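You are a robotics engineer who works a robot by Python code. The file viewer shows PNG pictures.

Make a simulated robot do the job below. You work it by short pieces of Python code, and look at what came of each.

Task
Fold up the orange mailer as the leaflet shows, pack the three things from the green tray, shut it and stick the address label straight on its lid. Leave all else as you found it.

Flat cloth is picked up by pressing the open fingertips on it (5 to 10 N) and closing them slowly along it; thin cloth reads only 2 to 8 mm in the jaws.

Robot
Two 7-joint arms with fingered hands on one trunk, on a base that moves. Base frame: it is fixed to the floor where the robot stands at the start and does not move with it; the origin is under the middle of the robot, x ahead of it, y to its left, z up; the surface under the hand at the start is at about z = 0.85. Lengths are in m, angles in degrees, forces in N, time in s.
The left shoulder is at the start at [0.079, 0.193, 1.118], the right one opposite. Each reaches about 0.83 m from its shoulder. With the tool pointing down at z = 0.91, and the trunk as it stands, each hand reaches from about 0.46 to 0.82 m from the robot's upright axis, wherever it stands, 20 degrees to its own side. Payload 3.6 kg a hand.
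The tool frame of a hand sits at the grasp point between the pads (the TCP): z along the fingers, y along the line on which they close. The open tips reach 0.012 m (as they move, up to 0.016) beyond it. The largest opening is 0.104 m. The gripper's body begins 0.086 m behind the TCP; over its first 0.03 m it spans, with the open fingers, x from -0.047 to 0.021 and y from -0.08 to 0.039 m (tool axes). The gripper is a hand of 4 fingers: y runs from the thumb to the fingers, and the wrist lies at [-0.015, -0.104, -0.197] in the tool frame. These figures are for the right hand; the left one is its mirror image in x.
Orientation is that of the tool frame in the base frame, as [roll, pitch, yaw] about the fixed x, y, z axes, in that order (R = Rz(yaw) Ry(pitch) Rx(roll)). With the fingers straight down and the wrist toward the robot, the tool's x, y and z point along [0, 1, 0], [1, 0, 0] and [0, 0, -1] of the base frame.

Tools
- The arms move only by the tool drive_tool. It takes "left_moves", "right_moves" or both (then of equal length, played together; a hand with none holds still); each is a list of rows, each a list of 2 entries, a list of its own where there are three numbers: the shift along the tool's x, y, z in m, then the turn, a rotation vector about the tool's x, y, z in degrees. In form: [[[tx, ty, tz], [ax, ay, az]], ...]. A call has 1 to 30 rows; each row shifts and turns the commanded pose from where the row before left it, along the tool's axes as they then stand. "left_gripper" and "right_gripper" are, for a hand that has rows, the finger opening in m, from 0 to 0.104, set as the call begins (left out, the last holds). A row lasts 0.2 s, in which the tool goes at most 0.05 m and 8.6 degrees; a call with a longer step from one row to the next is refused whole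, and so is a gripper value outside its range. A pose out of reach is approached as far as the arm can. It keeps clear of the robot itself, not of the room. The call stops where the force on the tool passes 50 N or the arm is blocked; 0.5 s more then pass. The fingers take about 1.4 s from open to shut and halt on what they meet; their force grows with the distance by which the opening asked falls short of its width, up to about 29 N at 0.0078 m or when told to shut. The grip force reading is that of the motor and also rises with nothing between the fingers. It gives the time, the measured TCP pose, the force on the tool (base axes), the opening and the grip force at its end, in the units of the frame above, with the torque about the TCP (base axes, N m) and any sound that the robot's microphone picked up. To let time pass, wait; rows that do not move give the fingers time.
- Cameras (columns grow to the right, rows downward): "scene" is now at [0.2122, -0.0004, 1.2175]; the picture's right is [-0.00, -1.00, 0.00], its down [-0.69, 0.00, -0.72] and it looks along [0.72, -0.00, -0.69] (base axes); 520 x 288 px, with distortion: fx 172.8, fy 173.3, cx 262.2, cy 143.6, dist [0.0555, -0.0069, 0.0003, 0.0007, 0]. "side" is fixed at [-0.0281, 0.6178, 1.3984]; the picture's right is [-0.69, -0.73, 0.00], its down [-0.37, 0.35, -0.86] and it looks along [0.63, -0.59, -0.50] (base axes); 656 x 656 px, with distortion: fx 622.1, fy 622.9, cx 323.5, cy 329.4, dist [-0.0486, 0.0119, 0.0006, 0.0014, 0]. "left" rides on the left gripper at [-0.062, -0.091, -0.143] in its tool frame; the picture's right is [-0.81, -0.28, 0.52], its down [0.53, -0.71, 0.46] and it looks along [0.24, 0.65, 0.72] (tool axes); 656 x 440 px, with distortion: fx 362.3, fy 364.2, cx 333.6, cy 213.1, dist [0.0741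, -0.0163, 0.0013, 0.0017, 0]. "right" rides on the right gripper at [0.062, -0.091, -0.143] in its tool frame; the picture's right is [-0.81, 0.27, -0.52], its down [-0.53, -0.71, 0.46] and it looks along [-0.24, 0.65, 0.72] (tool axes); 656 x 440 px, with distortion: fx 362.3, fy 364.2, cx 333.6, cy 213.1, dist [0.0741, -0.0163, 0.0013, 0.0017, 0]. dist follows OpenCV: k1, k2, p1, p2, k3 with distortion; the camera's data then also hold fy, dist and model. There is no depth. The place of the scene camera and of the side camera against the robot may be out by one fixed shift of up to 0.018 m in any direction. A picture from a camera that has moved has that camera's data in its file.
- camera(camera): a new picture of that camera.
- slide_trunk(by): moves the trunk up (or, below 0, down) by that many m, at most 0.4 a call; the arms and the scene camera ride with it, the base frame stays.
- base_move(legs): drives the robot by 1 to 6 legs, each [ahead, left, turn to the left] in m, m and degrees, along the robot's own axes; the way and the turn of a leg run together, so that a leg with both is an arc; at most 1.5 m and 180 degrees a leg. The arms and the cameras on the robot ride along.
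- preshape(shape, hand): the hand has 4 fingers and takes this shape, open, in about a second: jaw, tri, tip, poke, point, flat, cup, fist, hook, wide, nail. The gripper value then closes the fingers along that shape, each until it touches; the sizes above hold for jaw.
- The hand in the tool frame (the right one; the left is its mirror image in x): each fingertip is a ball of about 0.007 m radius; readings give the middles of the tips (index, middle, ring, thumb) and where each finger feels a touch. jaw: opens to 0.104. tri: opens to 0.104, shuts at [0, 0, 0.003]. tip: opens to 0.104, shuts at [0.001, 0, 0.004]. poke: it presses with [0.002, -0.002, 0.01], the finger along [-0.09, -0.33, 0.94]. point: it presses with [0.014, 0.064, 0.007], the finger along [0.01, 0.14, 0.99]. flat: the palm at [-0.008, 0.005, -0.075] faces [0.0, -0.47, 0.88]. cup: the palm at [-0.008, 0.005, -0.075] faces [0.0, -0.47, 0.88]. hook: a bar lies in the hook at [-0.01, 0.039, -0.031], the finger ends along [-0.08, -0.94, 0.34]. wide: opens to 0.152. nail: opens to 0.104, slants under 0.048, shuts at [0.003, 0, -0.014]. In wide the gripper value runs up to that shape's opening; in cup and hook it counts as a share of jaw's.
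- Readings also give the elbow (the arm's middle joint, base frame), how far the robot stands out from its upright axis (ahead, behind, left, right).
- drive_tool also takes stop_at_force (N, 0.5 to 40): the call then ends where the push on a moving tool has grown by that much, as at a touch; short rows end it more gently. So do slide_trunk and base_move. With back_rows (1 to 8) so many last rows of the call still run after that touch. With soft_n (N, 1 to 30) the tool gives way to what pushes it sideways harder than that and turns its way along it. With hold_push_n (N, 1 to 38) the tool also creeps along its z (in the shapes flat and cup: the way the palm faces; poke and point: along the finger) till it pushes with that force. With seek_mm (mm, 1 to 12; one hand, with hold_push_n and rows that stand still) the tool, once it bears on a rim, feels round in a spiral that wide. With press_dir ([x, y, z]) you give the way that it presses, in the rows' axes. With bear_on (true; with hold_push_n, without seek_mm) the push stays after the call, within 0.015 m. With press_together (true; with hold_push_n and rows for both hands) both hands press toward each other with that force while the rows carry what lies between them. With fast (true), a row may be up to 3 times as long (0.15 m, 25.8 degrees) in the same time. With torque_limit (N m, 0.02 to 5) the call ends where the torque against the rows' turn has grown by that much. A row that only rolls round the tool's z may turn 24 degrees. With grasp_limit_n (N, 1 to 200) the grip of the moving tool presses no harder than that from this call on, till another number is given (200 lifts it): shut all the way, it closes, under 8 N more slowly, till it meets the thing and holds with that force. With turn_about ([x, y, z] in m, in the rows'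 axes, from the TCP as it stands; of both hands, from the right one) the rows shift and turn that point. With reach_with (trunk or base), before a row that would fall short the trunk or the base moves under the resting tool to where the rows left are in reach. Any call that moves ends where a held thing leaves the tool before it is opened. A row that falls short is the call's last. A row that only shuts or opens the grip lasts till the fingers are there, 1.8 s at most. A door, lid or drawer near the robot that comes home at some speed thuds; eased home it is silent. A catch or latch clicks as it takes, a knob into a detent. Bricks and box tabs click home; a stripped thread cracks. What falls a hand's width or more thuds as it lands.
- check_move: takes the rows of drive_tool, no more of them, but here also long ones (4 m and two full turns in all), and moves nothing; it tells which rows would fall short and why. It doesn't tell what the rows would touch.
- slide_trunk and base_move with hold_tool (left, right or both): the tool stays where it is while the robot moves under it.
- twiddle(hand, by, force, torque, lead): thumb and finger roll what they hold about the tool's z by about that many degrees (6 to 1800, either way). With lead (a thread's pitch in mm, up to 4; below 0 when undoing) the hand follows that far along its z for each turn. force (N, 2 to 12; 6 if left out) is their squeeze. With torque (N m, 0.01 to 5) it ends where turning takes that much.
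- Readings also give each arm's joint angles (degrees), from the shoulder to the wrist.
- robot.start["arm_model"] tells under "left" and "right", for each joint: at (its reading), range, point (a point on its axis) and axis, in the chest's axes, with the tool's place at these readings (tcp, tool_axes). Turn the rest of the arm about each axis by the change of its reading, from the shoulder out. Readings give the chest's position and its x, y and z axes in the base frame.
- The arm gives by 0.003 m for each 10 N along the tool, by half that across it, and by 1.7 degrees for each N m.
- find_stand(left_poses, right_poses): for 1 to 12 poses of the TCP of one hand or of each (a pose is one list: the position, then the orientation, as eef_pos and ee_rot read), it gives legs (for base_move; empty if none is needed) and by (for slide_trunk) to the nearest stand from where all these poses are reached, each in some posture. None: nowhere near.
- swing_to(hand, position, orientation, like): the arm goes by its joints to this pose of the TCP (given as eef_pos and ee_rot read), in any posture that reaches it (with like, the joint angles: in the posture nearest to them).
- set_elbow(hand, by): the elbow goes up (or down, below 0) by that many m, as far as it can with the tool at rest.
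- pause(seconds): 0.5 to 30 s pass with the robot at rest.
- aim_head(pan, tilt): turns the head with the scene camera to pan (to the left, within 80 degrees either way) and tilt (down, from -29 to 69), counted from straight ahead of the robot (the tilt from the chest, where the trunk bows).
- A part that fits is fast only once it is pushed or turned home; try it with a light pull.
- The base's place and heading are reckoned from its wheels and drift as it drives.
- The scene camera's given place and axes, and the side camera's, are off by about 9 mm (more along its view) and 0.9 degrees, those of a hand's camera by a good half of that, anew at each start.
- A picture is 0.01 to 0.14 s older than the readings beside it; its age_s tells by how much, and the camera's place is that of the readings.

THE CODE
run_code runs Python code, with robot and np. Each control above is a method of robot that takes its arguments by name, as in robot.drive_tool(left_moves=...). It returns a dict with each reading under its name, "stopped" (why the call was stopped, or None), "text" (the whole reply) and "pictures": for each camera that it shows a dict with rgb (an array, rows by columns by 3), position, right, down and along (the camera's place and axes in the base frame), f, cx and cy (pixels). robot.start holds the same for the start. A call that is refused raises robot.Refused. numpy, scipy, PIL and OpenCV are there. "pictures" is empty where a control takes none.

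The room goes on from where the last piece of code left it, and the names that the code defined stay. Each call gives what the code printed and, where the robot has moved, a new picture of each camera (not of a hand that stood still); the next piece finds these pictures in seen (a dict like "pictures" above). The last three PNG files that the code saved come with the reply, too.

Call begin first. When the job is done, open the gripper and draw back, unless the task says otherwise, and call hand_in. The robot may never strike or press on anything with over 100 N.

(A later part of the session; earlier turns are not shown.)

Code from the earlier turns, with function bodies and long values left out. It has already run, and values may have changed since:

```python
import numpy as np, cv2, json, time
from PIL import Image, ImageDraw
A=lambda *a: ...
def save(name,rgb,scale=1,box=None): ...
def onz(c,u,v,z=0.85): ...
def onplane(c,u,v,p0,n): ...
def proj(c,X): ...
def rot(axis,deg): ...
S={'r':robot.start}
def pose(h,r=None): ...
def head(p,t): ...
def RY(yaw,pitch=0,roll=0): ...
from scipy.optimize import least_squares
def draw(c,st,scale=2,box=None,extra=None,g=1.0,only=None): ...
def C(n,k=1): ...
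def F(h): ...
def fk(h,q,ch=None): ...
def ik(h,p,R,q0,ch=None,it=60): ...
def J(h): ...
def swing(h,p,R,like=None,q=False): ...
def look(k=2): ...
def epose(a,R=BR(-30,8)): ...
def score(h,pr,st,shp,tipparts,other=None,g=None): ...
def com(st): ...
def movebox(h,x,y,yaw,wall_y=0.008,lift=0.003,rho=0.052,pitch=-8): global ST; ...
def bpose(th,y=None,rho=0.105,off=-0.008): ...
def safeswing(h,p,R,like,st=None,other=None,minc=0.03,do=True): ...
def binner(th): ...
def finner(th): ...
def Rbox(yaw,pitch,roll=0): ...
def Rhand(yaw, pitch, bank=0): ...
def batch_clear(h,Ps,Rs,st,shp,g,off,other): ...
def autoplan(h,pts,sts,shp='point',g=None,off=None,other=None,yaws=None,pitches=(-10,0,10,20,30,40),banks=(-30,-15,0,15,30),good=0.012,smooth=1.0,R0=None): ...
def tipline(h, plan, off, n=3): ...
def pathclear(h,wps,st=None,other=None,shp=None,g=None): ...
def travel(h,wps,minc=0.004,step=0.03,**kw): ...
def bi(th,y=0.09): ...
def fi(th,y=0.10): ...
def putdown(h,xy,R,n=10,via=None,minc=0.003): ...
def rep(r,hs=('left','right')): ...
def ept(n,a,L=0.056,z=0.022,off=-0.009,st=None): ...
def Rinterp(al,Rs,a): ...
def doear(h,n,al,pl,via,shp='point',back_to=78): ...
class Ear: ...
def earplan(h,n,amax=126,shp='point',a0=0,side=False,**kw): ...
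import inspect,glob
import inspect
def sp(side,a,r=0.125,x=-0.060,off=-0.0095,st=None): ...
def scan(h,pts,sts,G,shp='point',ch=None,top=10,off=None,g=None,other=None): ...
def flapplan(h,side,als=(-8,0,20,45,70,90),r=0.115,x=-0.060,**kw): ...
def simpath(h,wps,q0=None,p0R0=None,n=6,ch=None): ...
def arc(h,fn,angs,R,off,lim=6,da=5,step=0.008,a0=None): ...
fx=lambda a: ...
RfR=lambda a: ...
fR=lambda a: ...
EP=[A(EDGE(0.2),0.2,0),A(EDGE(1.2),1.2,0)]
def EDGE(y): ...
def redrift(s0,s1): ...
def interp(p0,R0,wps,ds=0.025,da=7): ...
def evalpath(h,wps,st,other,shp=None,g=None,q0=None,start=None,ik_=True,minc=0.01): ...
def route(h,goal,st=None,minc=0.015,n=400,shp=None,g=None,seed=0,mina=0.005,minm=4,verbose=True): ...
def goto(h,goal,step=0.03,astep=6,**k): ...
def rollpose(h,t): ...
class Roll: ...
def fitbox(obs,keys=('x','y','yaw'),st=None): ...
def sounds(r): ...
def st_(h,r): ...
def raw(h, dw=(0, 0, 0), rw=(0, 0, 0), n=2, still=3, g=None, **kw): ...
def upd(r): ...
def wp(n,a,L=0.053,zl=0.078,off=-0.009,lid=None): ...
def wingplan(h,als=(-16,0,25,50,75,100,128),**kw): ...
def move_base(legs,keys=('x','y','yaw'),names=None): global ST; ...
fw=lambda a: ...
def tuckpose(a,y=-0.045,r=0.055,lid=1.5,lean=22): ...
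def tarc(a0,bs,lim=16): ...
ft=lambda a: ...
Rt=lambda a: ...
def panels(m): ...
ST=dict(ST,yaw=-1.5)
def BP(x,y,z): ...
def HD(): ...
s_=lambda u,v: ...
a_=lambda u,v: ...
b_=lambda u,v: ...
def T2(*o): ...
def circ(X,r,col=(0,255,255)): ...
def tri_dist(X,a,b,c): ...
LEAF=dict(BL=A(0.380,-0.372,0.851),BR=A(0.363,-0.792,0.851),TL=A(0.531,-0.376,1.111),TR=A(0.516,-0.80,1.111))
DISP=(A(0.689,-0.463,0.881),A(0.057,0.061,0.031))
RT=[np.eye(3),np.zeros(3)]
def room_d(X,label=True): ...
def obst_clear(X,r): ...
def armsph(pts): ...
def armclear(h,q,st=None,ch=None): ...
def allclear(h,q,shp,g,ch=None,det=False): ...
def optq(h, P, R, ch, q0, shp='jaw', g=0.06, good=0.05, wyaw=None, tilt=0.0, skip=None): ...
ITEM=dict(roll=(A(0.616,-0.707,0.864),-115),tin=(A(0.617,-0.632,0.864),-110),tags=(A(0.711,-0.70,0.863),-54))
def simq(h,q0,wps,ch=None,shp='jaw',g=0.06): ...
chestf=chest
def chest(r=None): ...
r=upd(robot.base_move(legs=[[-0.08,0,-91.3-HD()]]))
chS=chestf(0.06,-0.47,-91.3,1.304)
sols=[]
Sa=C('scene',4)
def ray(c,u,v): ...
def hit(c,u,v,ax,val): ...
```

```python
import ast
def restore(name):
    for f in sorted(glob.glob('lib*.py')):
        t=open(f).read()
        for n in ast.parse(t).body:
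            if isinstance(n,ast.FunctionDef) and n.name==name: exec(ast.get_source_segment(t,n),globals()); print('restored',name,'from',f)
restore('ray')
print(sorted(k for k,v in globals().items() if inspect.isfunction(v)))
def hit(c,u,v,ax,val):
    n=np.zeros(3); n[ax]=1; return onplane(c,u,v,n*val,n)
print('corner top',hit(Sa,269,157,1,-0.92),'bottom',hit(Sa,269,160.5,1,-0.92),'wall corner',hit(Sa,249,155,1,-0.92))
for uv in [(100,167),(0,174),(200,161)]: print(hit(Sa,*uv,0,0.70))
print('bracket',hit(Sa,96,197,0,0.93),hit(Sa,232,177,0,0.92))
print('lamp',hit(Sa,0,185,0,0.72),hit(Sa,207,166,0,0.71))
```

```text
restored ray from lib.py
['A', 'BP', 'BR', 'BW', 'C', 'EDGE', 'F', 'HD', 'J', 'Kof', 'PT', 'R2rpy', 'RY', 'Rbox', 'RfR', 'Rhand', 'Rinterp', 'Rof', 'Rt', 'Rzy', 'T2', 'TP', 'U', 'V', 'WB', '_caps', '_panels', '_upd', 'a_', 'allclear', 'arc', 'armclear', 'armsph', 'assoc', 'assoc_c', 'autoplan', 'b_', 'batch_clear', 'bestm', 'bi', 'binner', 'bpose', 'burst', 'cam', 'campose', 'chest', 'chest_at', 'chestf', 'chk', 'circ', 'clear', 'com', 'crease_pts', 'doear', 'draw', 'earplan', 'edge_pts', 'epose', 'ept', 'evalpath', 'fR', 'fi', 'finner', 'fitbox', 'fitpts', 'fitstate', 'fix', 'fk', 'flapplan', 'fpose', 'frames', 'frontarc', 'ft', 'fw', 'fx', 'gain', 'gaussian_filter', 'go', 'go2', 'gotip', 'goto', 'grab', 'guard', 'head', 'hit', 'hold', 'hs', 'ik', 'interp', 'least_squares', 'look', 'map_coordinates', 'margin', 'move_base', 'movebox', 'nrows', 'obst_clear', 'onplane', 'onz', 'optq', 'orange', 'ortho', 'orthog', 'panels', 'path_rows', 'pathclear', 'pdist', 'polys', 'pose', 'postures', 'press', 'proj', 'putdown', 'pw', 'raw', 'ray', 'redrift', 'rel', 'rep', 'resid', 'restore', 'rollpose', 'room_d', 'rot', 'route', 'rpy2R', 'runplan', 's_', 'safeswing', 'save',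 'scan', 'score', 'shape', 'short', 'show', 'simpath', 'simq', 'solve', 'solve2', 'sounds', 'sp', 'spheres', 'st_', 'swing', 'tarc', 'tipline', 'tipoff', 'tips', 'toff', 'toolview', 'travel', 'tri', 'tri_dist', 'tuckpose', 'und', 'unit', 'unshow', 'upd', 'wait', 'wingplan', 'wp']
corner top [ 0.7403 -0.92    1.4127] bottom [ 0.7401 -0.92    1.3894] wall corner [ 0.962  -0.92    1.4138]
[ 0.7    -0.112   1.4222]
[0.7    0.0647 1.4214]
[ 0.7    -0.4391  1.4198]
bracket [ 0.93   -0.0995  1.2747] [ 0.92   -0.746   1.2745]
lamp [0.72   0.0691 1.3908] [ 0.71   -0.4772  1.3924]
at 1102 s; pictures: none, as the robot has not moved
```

```python
src=open('lib10.py').read().replace('np.maximum(0.66-X[:,0],0),np.maximum(1.43-X[:,2],0)','np.maximum(0.70-X[:,0],0),np.maximum(1.375-X[:,2],0)')
open('lib10.py','w').write(src); exec(src)
chS=chestf(0.06,-0.45,-91.3,1.304)
CARRY=(A(0.655,-0.64,0.97),RY(-105,0,0))
for q0 in (A(80,105,-125,85,0,35,70),A(60,105,-100,85,10,35,70),A(30,105,-80,85,26,40,57),A(0,105,-60,85,50,45,40)):
    q,e=ik('left',*CARRY,q0,ch=chS)
    w=[(A(0.62,-0.705,0.95),RY(-115,0,0)),(ITEM['roll'][0],RY(-115,0,0)),(A(0.62,-0.705,0.95),RY(-115,0,0)),CARRY,(ITEM['tin'][0],RY(-110,0,0)),CARRY,(A(0.71,-0.70,0.95),RY(-54,0,0)),(ITEM['tags'][0],RY(-54,0,0))]
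    o_,q1=simq('left',q,w,chS); print(q.round(),fk('left',q,chS)[2][3].round(2),o_,q1.round())
```

```text
[  67.  115. -104.   89.  -15.   34.   87.] [ 0.55 -0.38  1.35] [(34, 72, 50), (31, 61, 47), (35, 67, 50), (31, 71, 53), (11, 52, 54), (20, 62, 54), (32, 67, 41), (34, 55, 46)] [ 40.  95. -91.  81. -16.  -7. 138.]
[ 53. 114. -98.  89.  -0.  34.  76.] [ 0.55 -0.4   1.37] [(35, 63, 50), (44, 61, 47), (41, 69, 50), (33, 61, 53), (22, 56, 54), (28, 61, 54), (33, 63, 41), (41, 54, 46)] [  56.   95. -106.   81.   -6.   -7.  126.]
[ 27. 114. -85.  89.  27.  36.  56.] [ 0.55 -0.45  1.4 ] [(34, 53, 50), (43, 62, 47), (39, 65, 50), (33, 51, 53), (36, 58, 54), (33, 51, 54), (33, 53, 41), (21, 53, 46)] [  81.   97. -126.   81.   15.   -7.  102.]
[ -5. 117. -72.  89.  54.  46.  39.] [ 0.54 -0.51  1.41] [(31, 52, 50), (37, 63, 47), (32, 64, 50), (30, 48, 53), (33, 57, 54), (30, 48, 54), (30, 50, 41), (32, 57, 46)] [-19.  99. -41.  81. 132.  12.  -0.]
at 1102 s; pictures: none, as the robot has not moved
```

```python
qC,e=ik('left',*CARRY,A(45,114,-93,89,9,35,69),ch=chS)
def jointpath(h,q1,shp='jaw',g=0.02):
    q0=J(h); out=[]
    for s in np.linspace(0,1,25):
        q=q0+(q1-q0)*s; p,R,pts=fk(h,q)[:3]; out.append((allclear(h,q,shp,g).min(),batch_clear(h,p[None],R[None],ST,shp,g,A(9,9,9),None)[0],armclear(h,q),*p))
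    return np.array(out)
jp=jointpath('left',qC); print(jp[:,:3].min(0),jp[::4,3:].round(2))
p,R=fk('left',qC)[:2]
if jp[:,:3].min()>0.04: swing('left',p,R,like=qC)
```

```text
[0.0553 0.1071 0.166 ] [[-0.03 -0.5   1.22]
 [ 0.03 -0.55  1.16]
 [ 0.12 -0.56  1.1 ]
 [ 0.21 -0.54  1.05]
 [ 0.28 -0.47  1.01]
 [ 0.35 -0.36  0.98]
 [ 0.39 -0.21  0.97]]
  left [0.3904, -0.2086, 0.9717] [179.8, 0.2, -15.1] F [-0.1, -0.9, 0.6] w 0.0208 g 0.0 
   J [ 41.5 114.1 -92.2  88.9  12.7  34.3  66.7] elbow [0.2882, 0.0104, 1.386]
at 1106 s; pictures: scene, left, side
```

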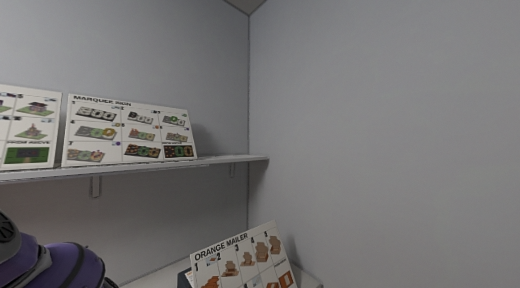

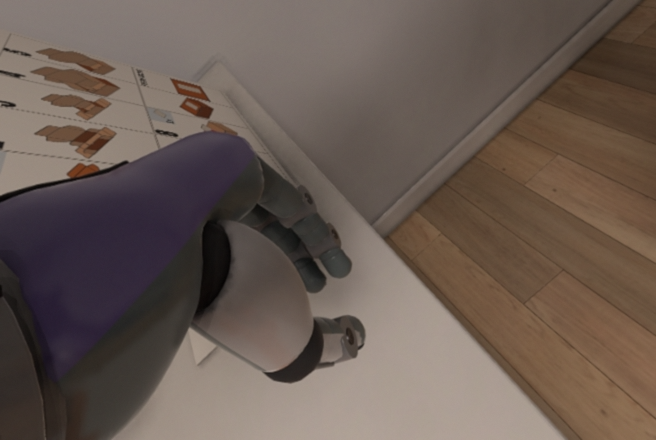

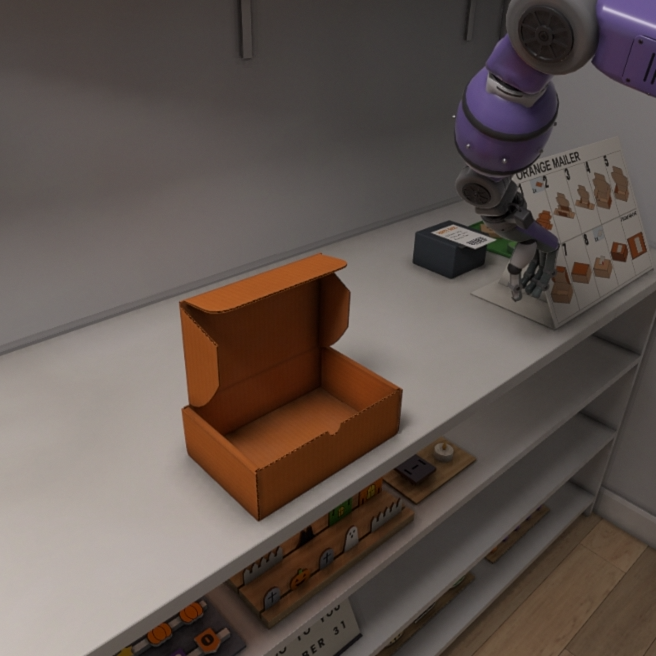

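```python
r=upd(robot.base_move(legs=[[0,0.27,0]])); print(r['robot x, y, heading'],r['stopped'],pose('left')[0],r['stands out'])
head(45,30)
def RM(X): return A(X)@RT[0].T+RT[1]
def roomlines():
    L=LEAF; c,hf=DISP; seg=[(L['BL'],L['BR']),(L['BR'],L['TR']),(L['TR'],L['TL']),(L['TL'],L['BL']),(L['BL'],A(0.5703,-0.375,0.851)),(A(0.5703,-0.375,0.851),A(0.553,-0.795,0.851))]
    P=[A(0.7433,-0.4066,0.85),A(0.636,-0.4017,0.85),A(0.631,-0.52,0.85),A(0.738,-0.525,0.85)]
    for i in range(4): seg+=[(P[i],P[(i+1)%4]),(P[i],P[i]+A(0,0,0.06)),(P[i]+A(0,0,0.06),P[(i+1)%4]+A(0,0,0.06))]
    T=[A(0.582,-0.589,0.858),A(0.58,-0.785,0.858),A(0.779,-0.79,0.858),A(0.781,-0.594,0.858)]
    seg+=[(T[i],T[(i+1)%4]) for i in range(4)]
    return [(RM(a),RM(b)) for a,b in seg]
def drawroom(c,name,scale=2,box=None,g=1.3,extra=None,segs=None):
    im=draw(c,None,scale=scale,box=box,g=g,extra=extra); d=ImageDraw.Draw(im); o=A((box or (0,0))[:2])
    for a,b in (roomlines() if segs is None else segs):
        uv=(proj(c,np.linspace(a,b,8))+0.5-o)*scale-0.5
        for p,q in zip(uv[:-1],uv[1:]):
            if np.isfinite(p).all() and np.isfinite(q).all(): d.line([*p,*q],fill=(0,255,255))
    im.save(name)
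Sb=C('scene',4); Lb=C('left',3); drawroom(Sb,'b1.png',scale=4,box=(120,30,400,260)); drawroom(Lb,'b2.png')
```

```text
[0.0716, -0.0161, -91.6] None [ 0.6598 -0.2171  0.9701] [0.26, 0.26, 0.685, 0.426]
at 1110 s; pictures: scene, right, left, side, b1.png, b2.png
```

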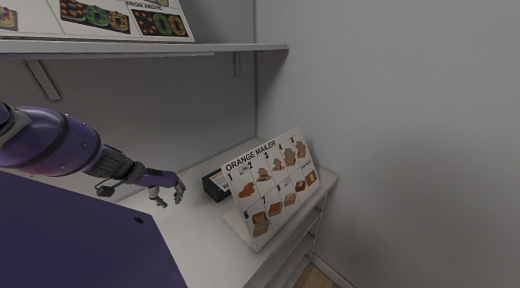

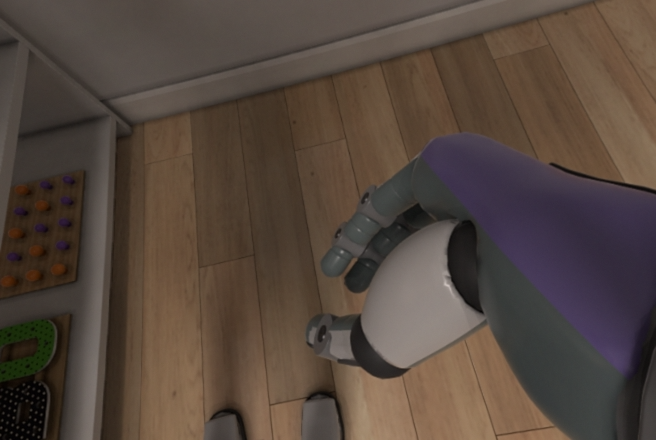

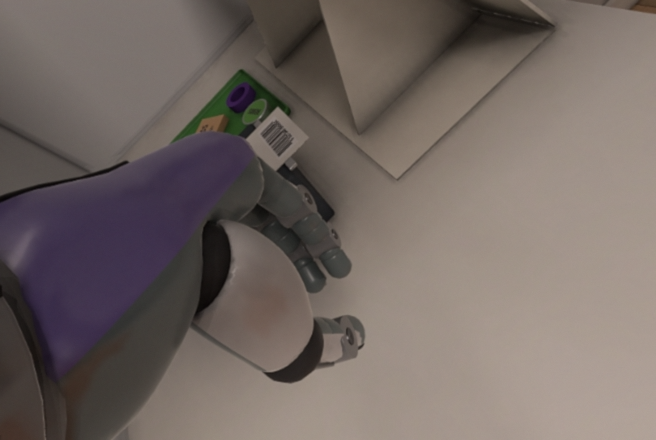

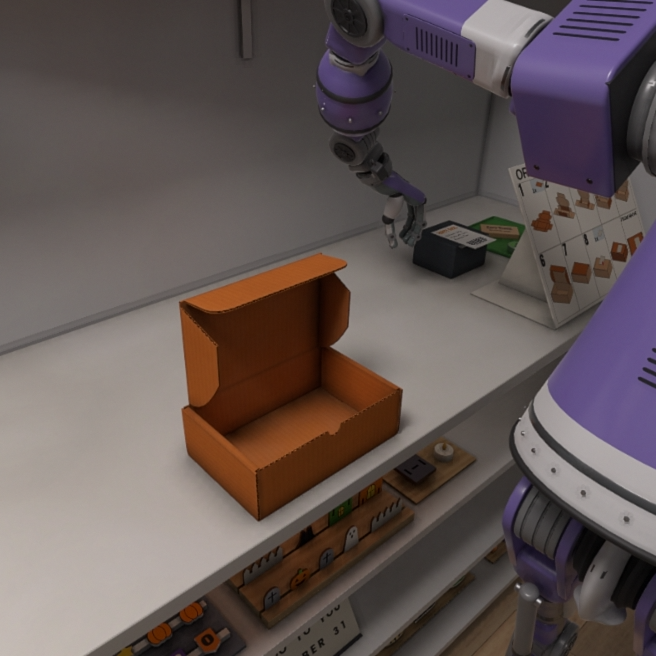

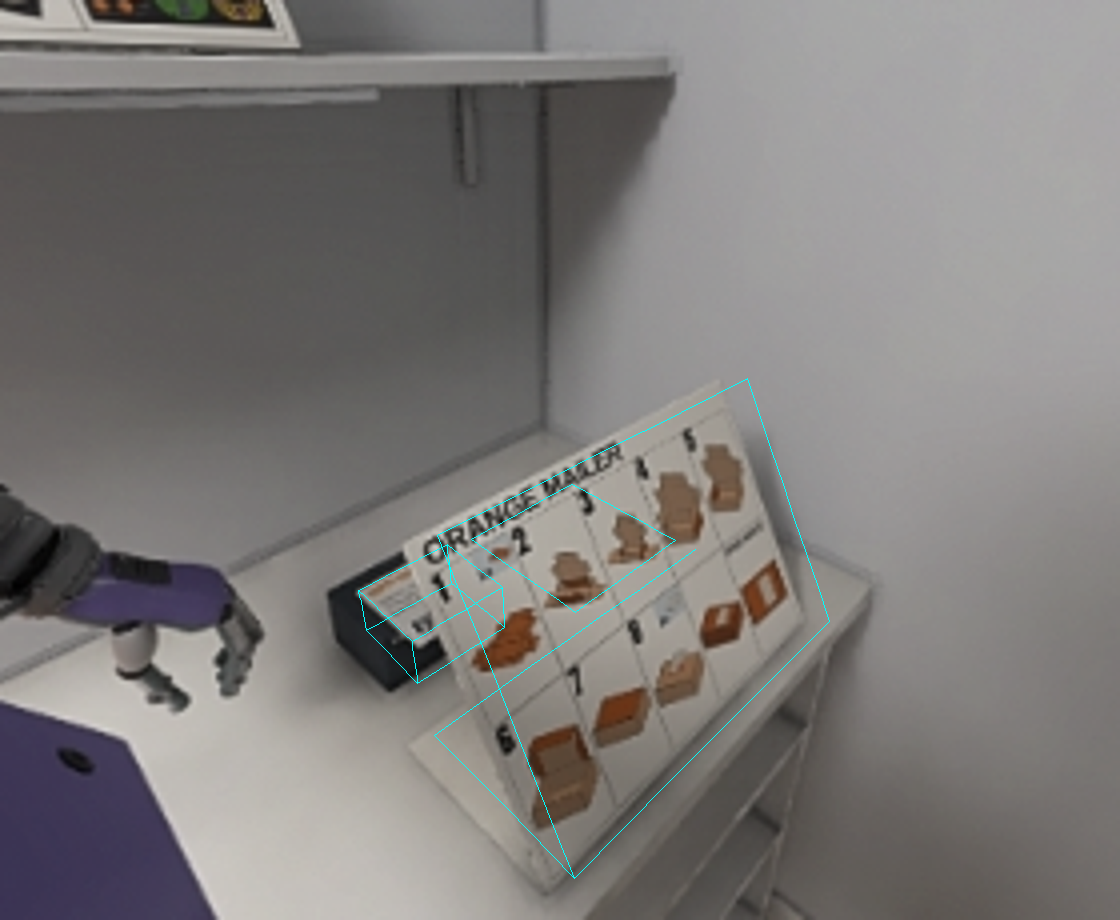

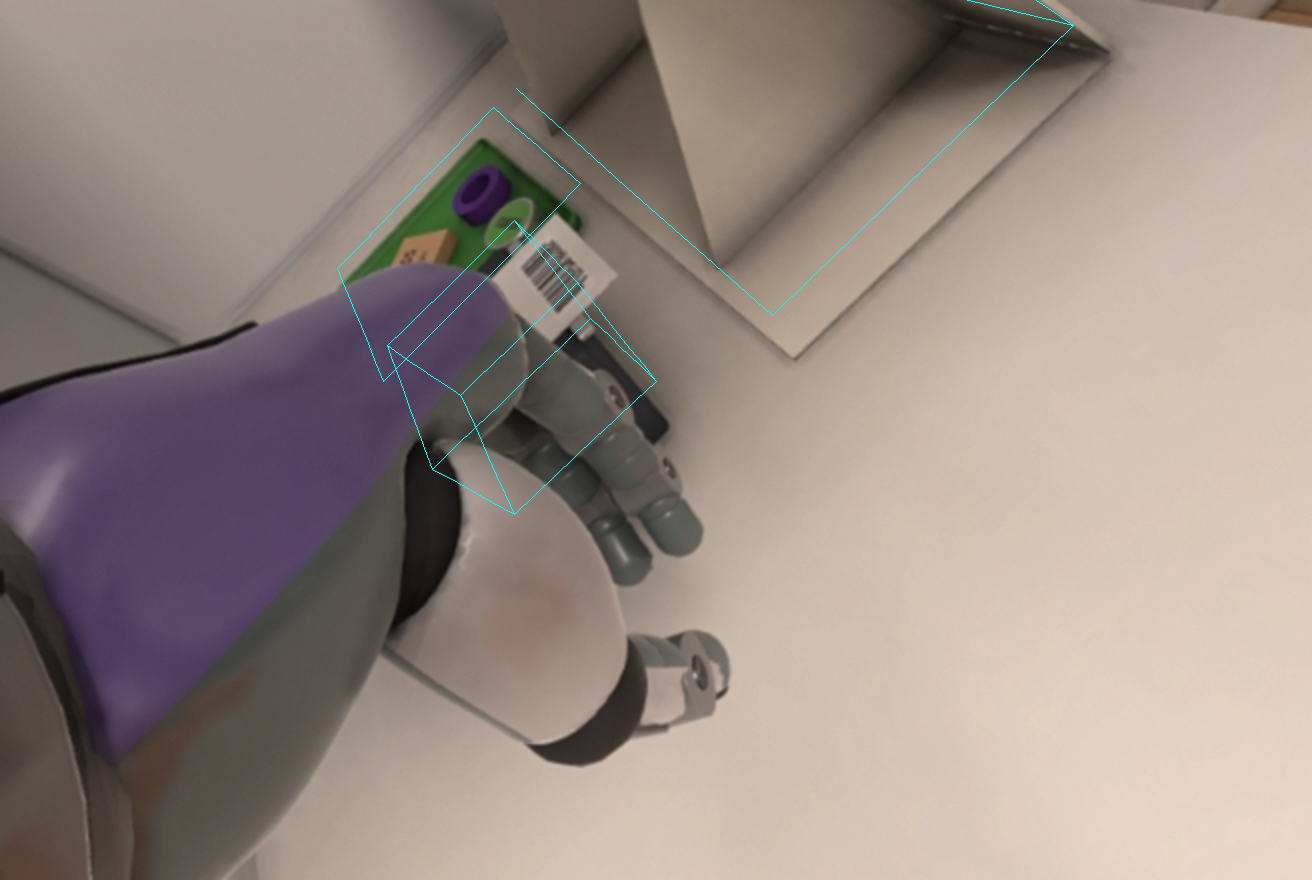

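```python
EP0=[EP[0].copy(),EP[1].copy()]; ST0=dict(ST)
def fitroom(obs):
    def mk(x): Rz=rot([0,0,1],x[2]); c0=A(0.55,-0.5,0); return Rz,c0+A(x[0],x[1],0)-Rz@c0
    def f(x):
        Rz,t=mk(x); return np.concatenate([proj(c,Rz@A(P)+t)[0]-A(uv) for c,P,uv in obs])
    s=least_squares(f,[0,0,0.],x_scale=[0.01,0.01,1]); RT[0],RT[1]=mk(s.x); print('room shift',s.x.round(4),s.fun.round(1))
    global ST
    EP[0]=RM(EP0[0]); EP[1]=RM(EP0[1]); b=RM(A(ST0['x'],ST0['y'],0)); ST=dict(ST,x=b[0],y=b[1],yaw=ST0['yaw']+s.x[2])
BBL=A(0.5703,-0.375,0.851)
sb=lambda u,v:(120+(u+0.5)/4-0.5,30+(v+0.5)/4-0.5); h2=lambda u,v:((u+0.5)/2-0.5,(v+0.5)/2-0.5)
fitroom([(Sb,LEAF['TL'],sb(404,538)),(Sb,LEAF['TR'],sb(716,381)),(Sb,LEAF['BL'],sb(549,893)),(Sb,LEAF['BR'],sb(803,623)),(Sb,BBL,sb(408,748)),(Lb,BBL,h2(794,359)),(Lb,LEAF['BL'],h2(1110,55)),(Lb,(0.58,-0.785,0.858),h2(483,139)),(Lb,(0.636,-0.4017,0.85),h2(668,434))])
drawroom(Sb,'b1.png',scale=4,box=(120,30,400,260),segs=roomlines()+[(A(EDGE(y0),y0,0.85),A(EDGE(y0-0.9),y0-0.9,0.85)) for y0 in (0,)]); drawroom(Lb,'b2.png')
bx,by,hd=S['r']['robot x, y, heading']; print('gap now',EDGE(by)-bx-0.26,'edge heading',-90-np.degrees(np.arctan(EDGE(1)-EDGE(0))))
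```

```text
room shift [0.0145 0.0311 1.7018] [-2.3  2.3 -0.2 -0.  -1.7  0.2 -0.6 -0.1 -1.8  0.3  0.3  1.  -2.7 -0.6  1.9 -0.7  1.7 -1.5]
gap now 0.026589598546863102 edge heading -90.5003123561646
at 1110 s; pictures: b1.png, b2.png
```

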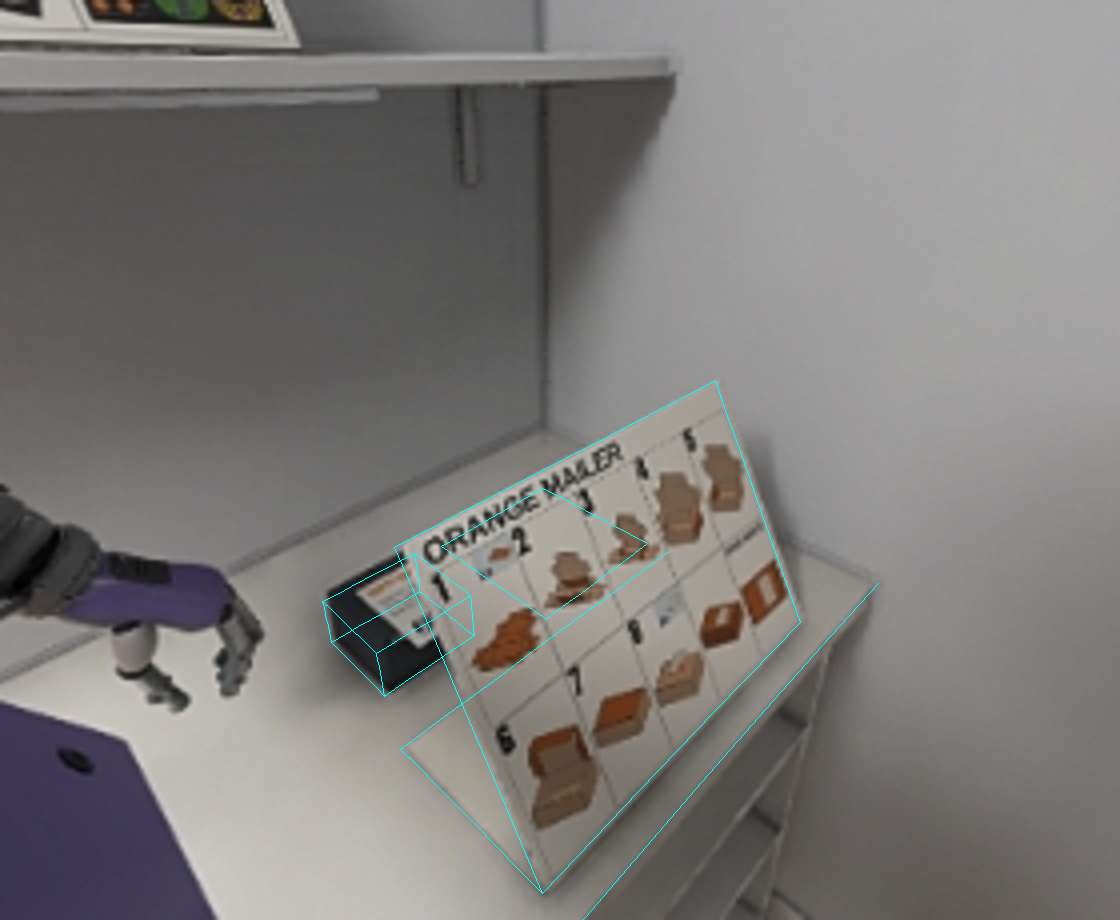

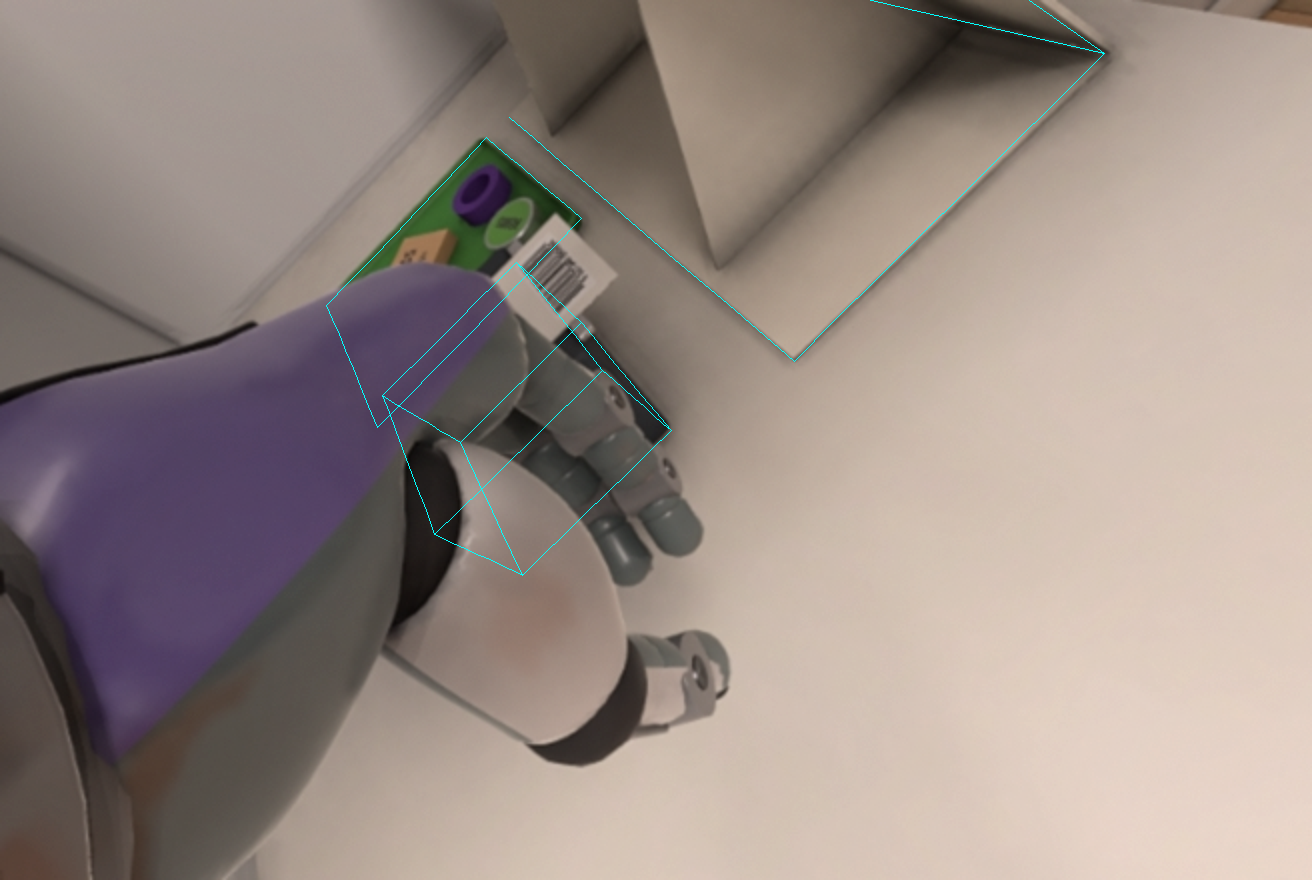

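```python
def driveclear(d,h='left',shp=None,g=None):
    pc,Rc=chest(); u=rot([0,0,1],HD())@A(1,0,0)
    return [round(1000*allclear(h,J(h),shp,g,(pc+u*s,Rc)).min()) for s in np.linspace(0,d,9)]
print(driveclear(0.41))
r=upd(robot.base_move(legs=[[0.2,0,0]])); print(r['robot x, y, heading'],r['stopped'],pose('left')[0],F('left'))
Lc=C('left',3); drawroom(Lc,'b2.png')
```

```text
[49, 52, 54, 47, 47, 46, 45, 44, 43]
[0.062, -0.2196, -91.6] None [ 0.655  -0.4177  0.9704] [-0.4  0.   0.3]
at 1112 s; pictures: scene, right, left, side, b2.png
```

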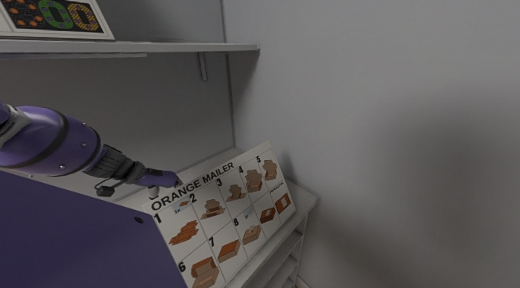

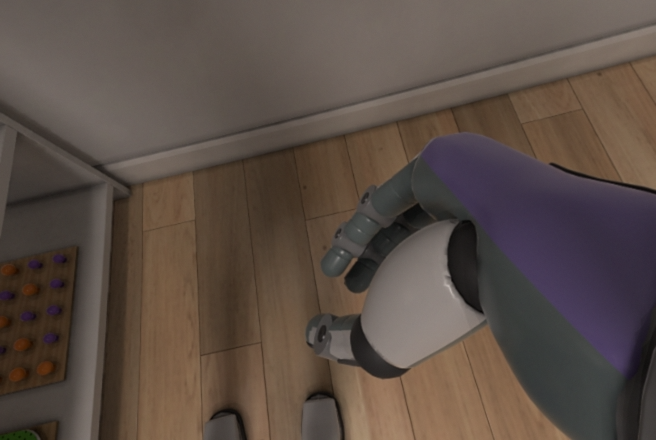

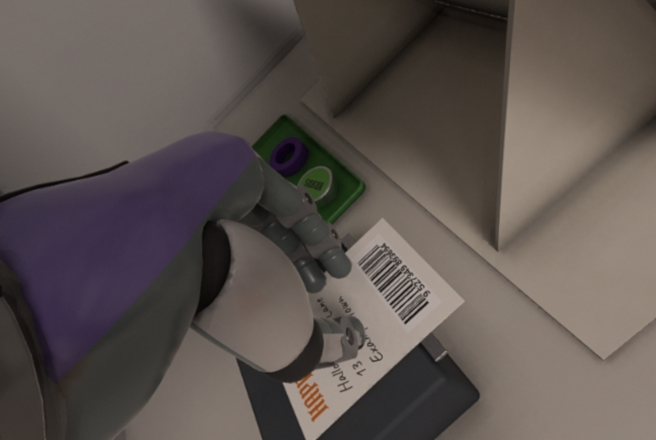

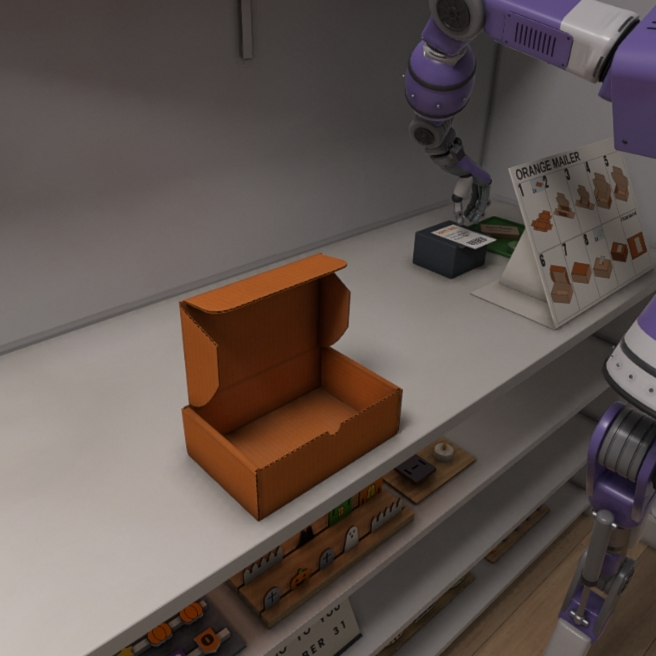

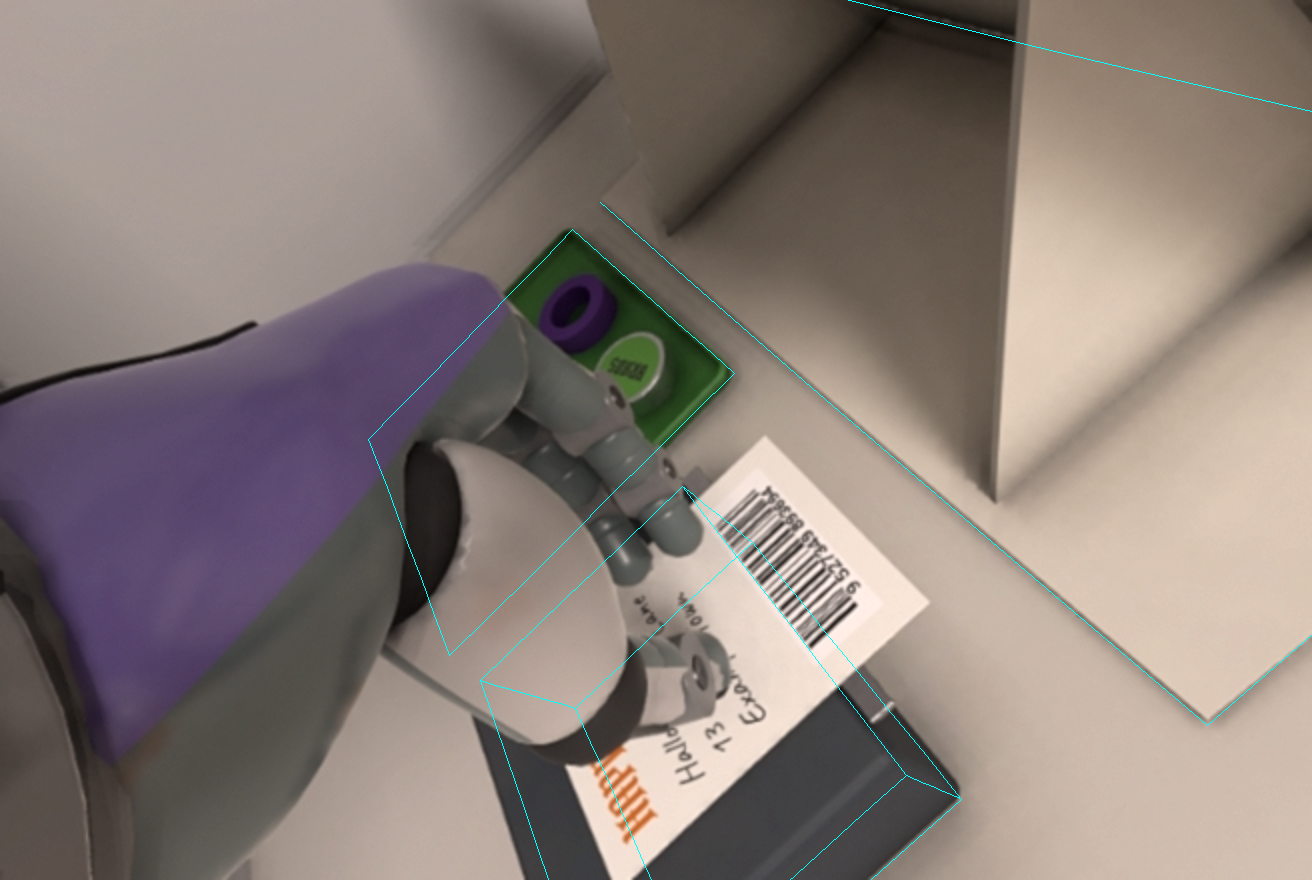

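```python
import inspect
import os
import re,glob
src={f:open(f).read() for f in sorted(glob.glob('lib*.py'))}
def getdef(n):
    out=[]
    for f,s in src.items():
        for m in re.finditer(r'^def '+n+r'\(.*?(?=^\S)',s+'\nX',re.S|re.M): out.append((f,m.group(0)))
    return out
for n in ['go','allclear','armclear','pose','Rhand','orthog','save','draw','rel','spheres','hs','roomlines','optq','st_','tips','head','swing','interp','EDGE','HD','BP']:
    d=getdef(n)
    if d: print('#',[x[0] for x in d]); print(d[-1][1])
    else: print('#',n,'none')
```

```text
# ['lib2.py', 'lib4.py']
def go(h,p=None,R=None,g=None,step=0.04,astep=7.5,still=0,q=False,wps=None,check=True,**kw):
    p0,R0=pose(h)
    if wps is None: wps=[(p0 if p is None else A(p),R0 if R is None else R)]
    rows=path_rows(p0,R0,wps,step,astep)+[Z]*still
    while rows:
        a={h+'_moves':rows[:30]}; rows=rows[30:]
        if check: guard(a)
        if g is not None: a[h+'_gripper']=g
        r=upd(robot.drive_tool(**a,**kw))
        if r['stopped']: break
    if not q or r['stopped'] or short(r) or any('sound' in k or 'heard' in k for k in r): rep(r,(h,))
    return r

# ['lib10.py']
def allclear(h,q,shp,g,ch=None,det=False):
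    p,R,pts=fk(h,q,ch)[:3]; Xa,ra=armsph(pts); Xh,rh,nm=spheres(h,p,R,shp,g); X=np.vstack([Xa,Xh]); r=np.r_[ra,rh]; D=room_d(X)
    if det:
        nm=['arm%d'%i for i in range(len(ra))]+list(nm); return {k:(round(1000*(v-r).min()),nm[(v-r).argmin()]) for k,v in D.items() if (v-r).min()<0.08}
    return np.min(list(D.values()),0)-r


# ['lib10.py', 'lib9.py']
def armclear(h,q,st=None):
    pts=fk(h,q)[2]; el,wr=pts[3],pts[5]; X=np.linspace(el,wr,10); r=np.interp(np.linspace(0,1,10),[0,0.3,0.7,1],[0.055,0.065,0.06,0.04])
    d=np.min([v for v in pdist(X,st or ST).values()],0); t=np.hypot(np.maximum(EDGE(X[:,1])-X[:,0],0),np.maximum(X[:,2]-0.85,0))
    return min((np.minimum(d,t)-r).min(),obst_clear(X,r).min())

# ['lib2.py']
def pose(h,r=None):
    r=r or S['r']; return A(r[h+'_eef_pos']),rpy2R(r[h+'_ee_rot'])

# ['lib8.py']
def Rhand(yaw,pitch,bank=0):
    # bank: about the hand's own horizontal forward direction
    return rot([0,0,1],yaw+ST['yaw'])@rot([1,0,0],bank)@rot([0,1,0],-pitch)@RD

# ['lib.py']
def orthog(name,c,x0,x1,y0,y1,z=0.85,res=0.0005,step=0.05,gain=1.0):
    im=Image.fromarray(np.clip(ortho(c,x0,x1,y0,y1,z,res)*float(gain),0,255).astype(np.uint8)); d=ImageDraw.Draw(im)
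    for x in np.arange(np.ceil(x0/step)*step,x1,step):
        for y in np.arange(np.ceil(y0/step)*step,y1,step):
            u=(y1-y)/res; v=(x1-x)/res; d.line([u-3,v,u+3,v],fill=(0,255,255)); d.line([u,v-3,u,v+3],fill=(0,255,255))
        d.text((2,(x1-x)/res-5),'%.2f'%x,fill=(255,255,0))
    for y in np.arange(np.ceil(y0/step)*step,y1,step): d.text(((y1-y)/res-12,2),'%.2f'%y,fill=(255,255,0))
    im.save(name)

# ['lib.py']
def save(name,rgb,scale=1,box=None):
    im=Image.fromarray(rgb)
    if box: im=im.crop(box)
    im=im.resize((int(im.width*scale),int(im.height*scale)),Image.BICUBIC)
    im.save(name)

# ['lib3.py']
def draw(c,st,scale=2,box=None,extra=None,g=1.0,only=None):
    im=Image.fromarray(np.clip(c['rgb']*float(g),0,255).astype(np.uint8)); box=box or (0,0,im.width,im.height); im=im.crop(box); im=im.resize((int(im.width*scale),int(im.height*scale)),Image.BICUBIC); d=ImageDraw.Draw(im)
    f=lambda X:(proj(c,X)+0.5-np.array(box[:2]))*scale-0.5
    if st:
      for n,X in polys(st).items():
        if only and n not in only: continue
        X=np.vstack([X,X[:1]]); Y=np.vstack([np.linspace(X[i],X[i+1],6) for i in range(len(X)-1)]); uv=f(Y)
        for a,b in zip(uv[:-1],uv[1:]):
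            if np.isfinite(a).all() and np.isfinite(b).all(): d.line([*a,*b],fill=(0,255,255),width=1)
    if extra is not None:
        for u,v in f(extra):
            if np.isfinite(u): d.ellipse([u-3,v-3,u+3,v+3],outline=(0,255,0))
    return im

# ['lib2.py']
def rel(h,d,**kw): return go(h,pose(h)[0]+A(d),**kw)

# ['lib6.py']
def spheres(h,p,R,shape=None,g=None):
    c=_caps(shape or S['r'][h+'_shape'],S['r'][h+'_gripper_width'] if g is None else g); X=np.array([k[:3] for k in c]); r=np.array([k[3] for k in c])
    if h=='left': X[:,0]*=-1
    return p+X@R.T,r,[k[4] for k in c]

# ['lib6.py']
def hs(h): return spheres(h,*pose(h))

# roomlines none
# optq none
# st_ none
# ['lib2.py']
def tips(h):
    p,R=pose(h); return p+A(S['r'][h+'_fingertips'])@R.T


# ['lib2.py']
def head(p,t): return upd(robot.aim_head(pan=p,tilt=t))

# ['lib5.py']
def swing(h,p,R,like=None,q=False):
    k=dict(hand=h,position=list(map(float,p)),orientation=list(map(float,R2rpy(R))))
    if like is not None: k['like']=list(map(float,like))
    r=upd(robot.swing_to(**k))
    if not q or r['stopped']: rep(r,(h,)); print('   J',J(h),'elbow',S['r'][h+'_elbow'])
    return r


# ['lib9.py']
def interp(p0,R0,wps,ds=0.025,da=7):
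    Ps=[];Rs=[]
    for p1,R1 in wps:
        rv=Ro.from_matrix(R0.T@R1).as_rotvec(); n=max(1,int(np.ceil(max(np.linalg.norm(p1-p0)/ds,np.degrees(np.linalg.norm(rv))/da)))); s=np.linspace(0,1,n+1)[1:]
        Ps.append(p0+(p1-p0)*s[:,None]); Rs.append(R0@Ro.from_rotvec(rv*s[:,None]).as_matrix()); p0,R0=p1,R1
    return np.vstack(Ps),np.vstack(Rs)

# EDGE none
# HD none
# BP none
at 1112 s; pictures: none, as the robot has not moved
```

```python
for n in ['room_d','guard','_caps','armsph','path_rows','fk','ik','margin','burst','fix']:
    d=getdef(n)
    if d: print('#',[x[0] for x in d]); print(d[-1][1])
    else: print('#',n,'none')
cs=look(2)
drawroom(cs[0],'a.png',scale=2.5); drawroom(cs[2],'b.png',scale=2); drawroom(cs[1],'c.png',scale=1.5)
print(driveclear(0.2), allclear('left',J('left'),None,None,det=True))
```

```text
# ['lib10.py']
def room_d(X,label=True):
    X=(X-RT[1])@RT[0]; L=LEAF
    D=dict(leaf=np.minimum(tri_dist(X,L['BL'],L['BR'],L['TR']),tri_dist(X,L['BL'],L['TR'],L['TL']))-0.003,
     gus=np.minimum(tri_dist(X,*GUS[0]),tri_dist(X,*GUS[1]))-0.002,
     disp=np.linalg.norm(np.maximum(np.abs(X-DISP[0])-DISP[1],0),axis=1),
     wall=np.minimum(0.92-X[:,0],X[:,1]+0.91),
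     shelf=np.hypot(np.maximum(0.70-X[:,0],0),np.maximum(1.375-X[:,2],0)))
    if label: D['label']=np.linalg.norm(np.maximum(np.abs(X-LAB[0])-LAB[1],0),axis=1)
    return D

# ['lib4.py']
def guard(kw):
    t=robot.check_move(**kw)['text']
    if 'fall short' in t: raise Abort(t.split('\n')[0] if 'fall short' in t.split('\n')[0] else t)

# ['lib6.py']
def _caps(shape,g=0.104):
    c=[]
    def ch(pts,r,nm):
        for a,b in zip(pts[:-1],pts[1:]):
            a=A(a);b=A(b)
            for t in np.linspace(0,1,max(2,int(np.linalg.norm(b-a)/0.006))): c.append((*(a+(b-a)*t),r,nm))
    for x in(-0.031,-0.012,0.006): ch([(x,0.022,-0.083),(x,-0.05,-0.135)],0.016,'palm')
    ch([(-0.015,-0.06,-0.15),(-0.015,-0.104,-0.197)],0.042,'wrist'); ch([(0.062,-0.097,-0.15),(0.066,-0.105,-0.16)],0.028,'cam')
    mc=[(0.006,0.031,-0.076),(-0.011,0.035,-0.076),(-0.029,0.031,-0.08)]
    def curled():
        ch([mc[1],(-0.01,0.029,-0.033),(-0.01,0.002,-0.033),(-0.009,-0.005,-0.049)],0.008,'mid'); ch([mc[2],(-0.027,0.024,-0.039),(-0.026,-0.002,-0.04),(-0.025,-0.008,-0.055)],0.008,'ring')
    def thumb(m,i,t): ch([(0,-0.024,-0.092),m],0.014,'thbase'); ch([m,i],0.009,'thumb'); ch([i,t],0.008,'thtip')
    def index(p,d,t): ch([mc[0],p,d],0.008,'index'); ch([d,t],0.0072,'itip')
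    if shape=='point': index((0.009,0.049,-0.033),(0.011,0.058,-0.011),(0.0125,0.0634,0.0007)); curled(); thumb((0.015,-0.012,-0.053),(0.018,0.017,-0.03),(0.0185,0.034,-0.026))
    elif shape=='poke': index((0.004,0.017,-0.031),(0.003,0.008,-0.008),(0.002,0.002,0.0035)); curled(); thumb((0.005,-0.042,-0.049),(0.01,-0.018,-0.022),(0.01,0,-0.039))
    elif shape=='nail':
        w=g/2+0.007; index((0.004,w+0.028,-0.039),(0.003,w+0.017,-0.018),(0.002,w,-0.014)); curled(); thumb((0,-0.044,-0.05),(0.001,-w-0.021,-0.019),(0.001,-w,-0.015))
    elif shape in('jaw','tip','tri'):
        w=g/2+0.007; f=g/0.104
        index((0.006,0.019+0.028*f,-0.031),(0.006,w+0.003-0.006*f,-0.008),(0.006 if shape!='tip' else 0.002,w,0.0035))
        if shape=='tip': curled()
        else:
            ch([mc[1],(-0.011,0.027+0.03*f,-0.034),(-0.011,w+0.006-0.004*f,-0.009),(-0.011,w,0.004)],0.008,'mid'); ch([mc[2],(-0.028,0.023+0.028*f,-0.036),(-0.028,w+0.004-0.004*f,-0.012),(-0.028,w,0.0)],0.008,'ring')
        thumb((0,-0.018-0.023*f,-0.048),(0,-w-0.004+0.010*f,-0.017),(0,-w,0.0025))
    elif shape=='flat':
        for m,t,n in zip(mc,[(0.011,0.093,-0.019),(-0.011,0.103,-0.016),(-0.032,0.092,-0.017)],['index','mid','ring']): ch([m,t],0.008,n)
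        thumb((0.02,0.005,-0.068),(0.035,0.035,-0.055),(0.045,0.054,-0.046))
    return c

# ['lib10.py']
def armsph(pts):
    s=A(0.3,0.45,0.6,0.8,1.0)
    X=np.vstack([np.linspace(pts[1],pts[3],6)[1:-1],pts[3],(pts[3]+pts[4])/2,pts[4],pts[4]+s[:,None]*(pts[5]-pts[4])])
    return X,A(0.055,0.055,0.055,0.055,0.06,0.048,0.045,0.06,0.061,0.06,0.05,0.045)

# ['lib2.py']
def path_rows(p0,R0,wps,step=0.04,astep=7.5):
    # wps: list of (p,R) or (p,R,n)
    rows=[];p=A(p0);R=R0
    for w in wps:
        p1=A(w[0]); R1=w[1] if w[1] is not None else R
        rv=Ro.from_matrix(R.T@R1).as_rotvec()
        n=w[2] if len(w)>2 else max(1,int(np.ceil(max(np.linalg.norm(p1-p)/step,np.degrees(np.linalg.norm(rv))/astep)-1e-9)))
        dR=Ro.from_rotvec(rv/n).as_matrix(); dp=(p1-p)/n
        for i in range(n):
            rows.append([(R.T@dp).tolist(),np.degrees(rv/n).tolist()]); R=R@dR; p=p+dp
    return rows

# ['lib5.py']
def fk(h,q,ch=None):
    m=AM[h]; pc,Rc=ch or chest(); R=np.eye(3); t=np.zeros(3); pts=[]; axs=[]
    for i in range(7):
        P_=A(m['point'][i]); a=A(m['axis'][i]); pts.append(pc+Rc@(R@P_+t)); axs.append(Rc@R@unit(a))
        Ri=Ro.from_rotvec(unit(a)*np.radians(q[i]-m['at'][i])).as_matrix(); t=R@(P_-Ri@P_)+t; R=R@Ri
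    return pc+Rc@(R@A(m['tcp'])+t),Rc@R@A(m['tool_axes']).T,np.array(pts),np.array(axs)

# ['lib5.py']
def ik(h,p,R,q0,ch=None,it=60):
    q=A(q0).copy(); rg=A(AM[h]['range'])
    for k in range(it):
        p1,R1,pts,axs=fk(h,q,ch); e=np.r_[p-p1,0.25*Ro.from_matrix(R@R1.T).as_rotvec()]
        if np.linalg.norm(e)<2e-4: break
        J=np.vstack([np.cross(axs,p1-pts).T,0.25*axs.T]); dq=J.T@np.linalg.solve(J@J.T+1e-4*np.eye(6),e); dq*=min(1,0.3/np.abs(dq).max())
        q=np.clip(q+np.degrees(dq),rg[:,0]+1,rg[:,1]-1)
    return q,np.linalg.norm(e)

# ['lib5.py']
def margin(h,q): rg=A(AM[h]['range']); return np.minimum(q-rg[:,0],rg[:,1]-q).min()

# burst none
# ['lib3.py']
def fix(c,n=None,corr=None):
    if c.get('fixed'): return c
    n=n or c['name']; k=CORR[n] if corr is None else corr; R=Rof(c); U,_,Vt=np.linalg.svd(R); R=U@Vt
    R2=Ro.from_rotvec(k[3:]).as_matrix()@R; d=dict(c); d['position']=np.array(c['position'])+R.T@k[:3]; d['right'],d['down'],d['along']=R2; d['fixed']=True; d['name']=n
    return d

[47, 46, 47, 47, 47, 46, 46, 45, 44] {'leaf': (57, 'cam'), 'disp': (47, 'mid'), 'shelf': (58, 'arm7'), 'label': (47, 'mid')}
at 1112 s; pictures: a.png, b.png, c.png
```

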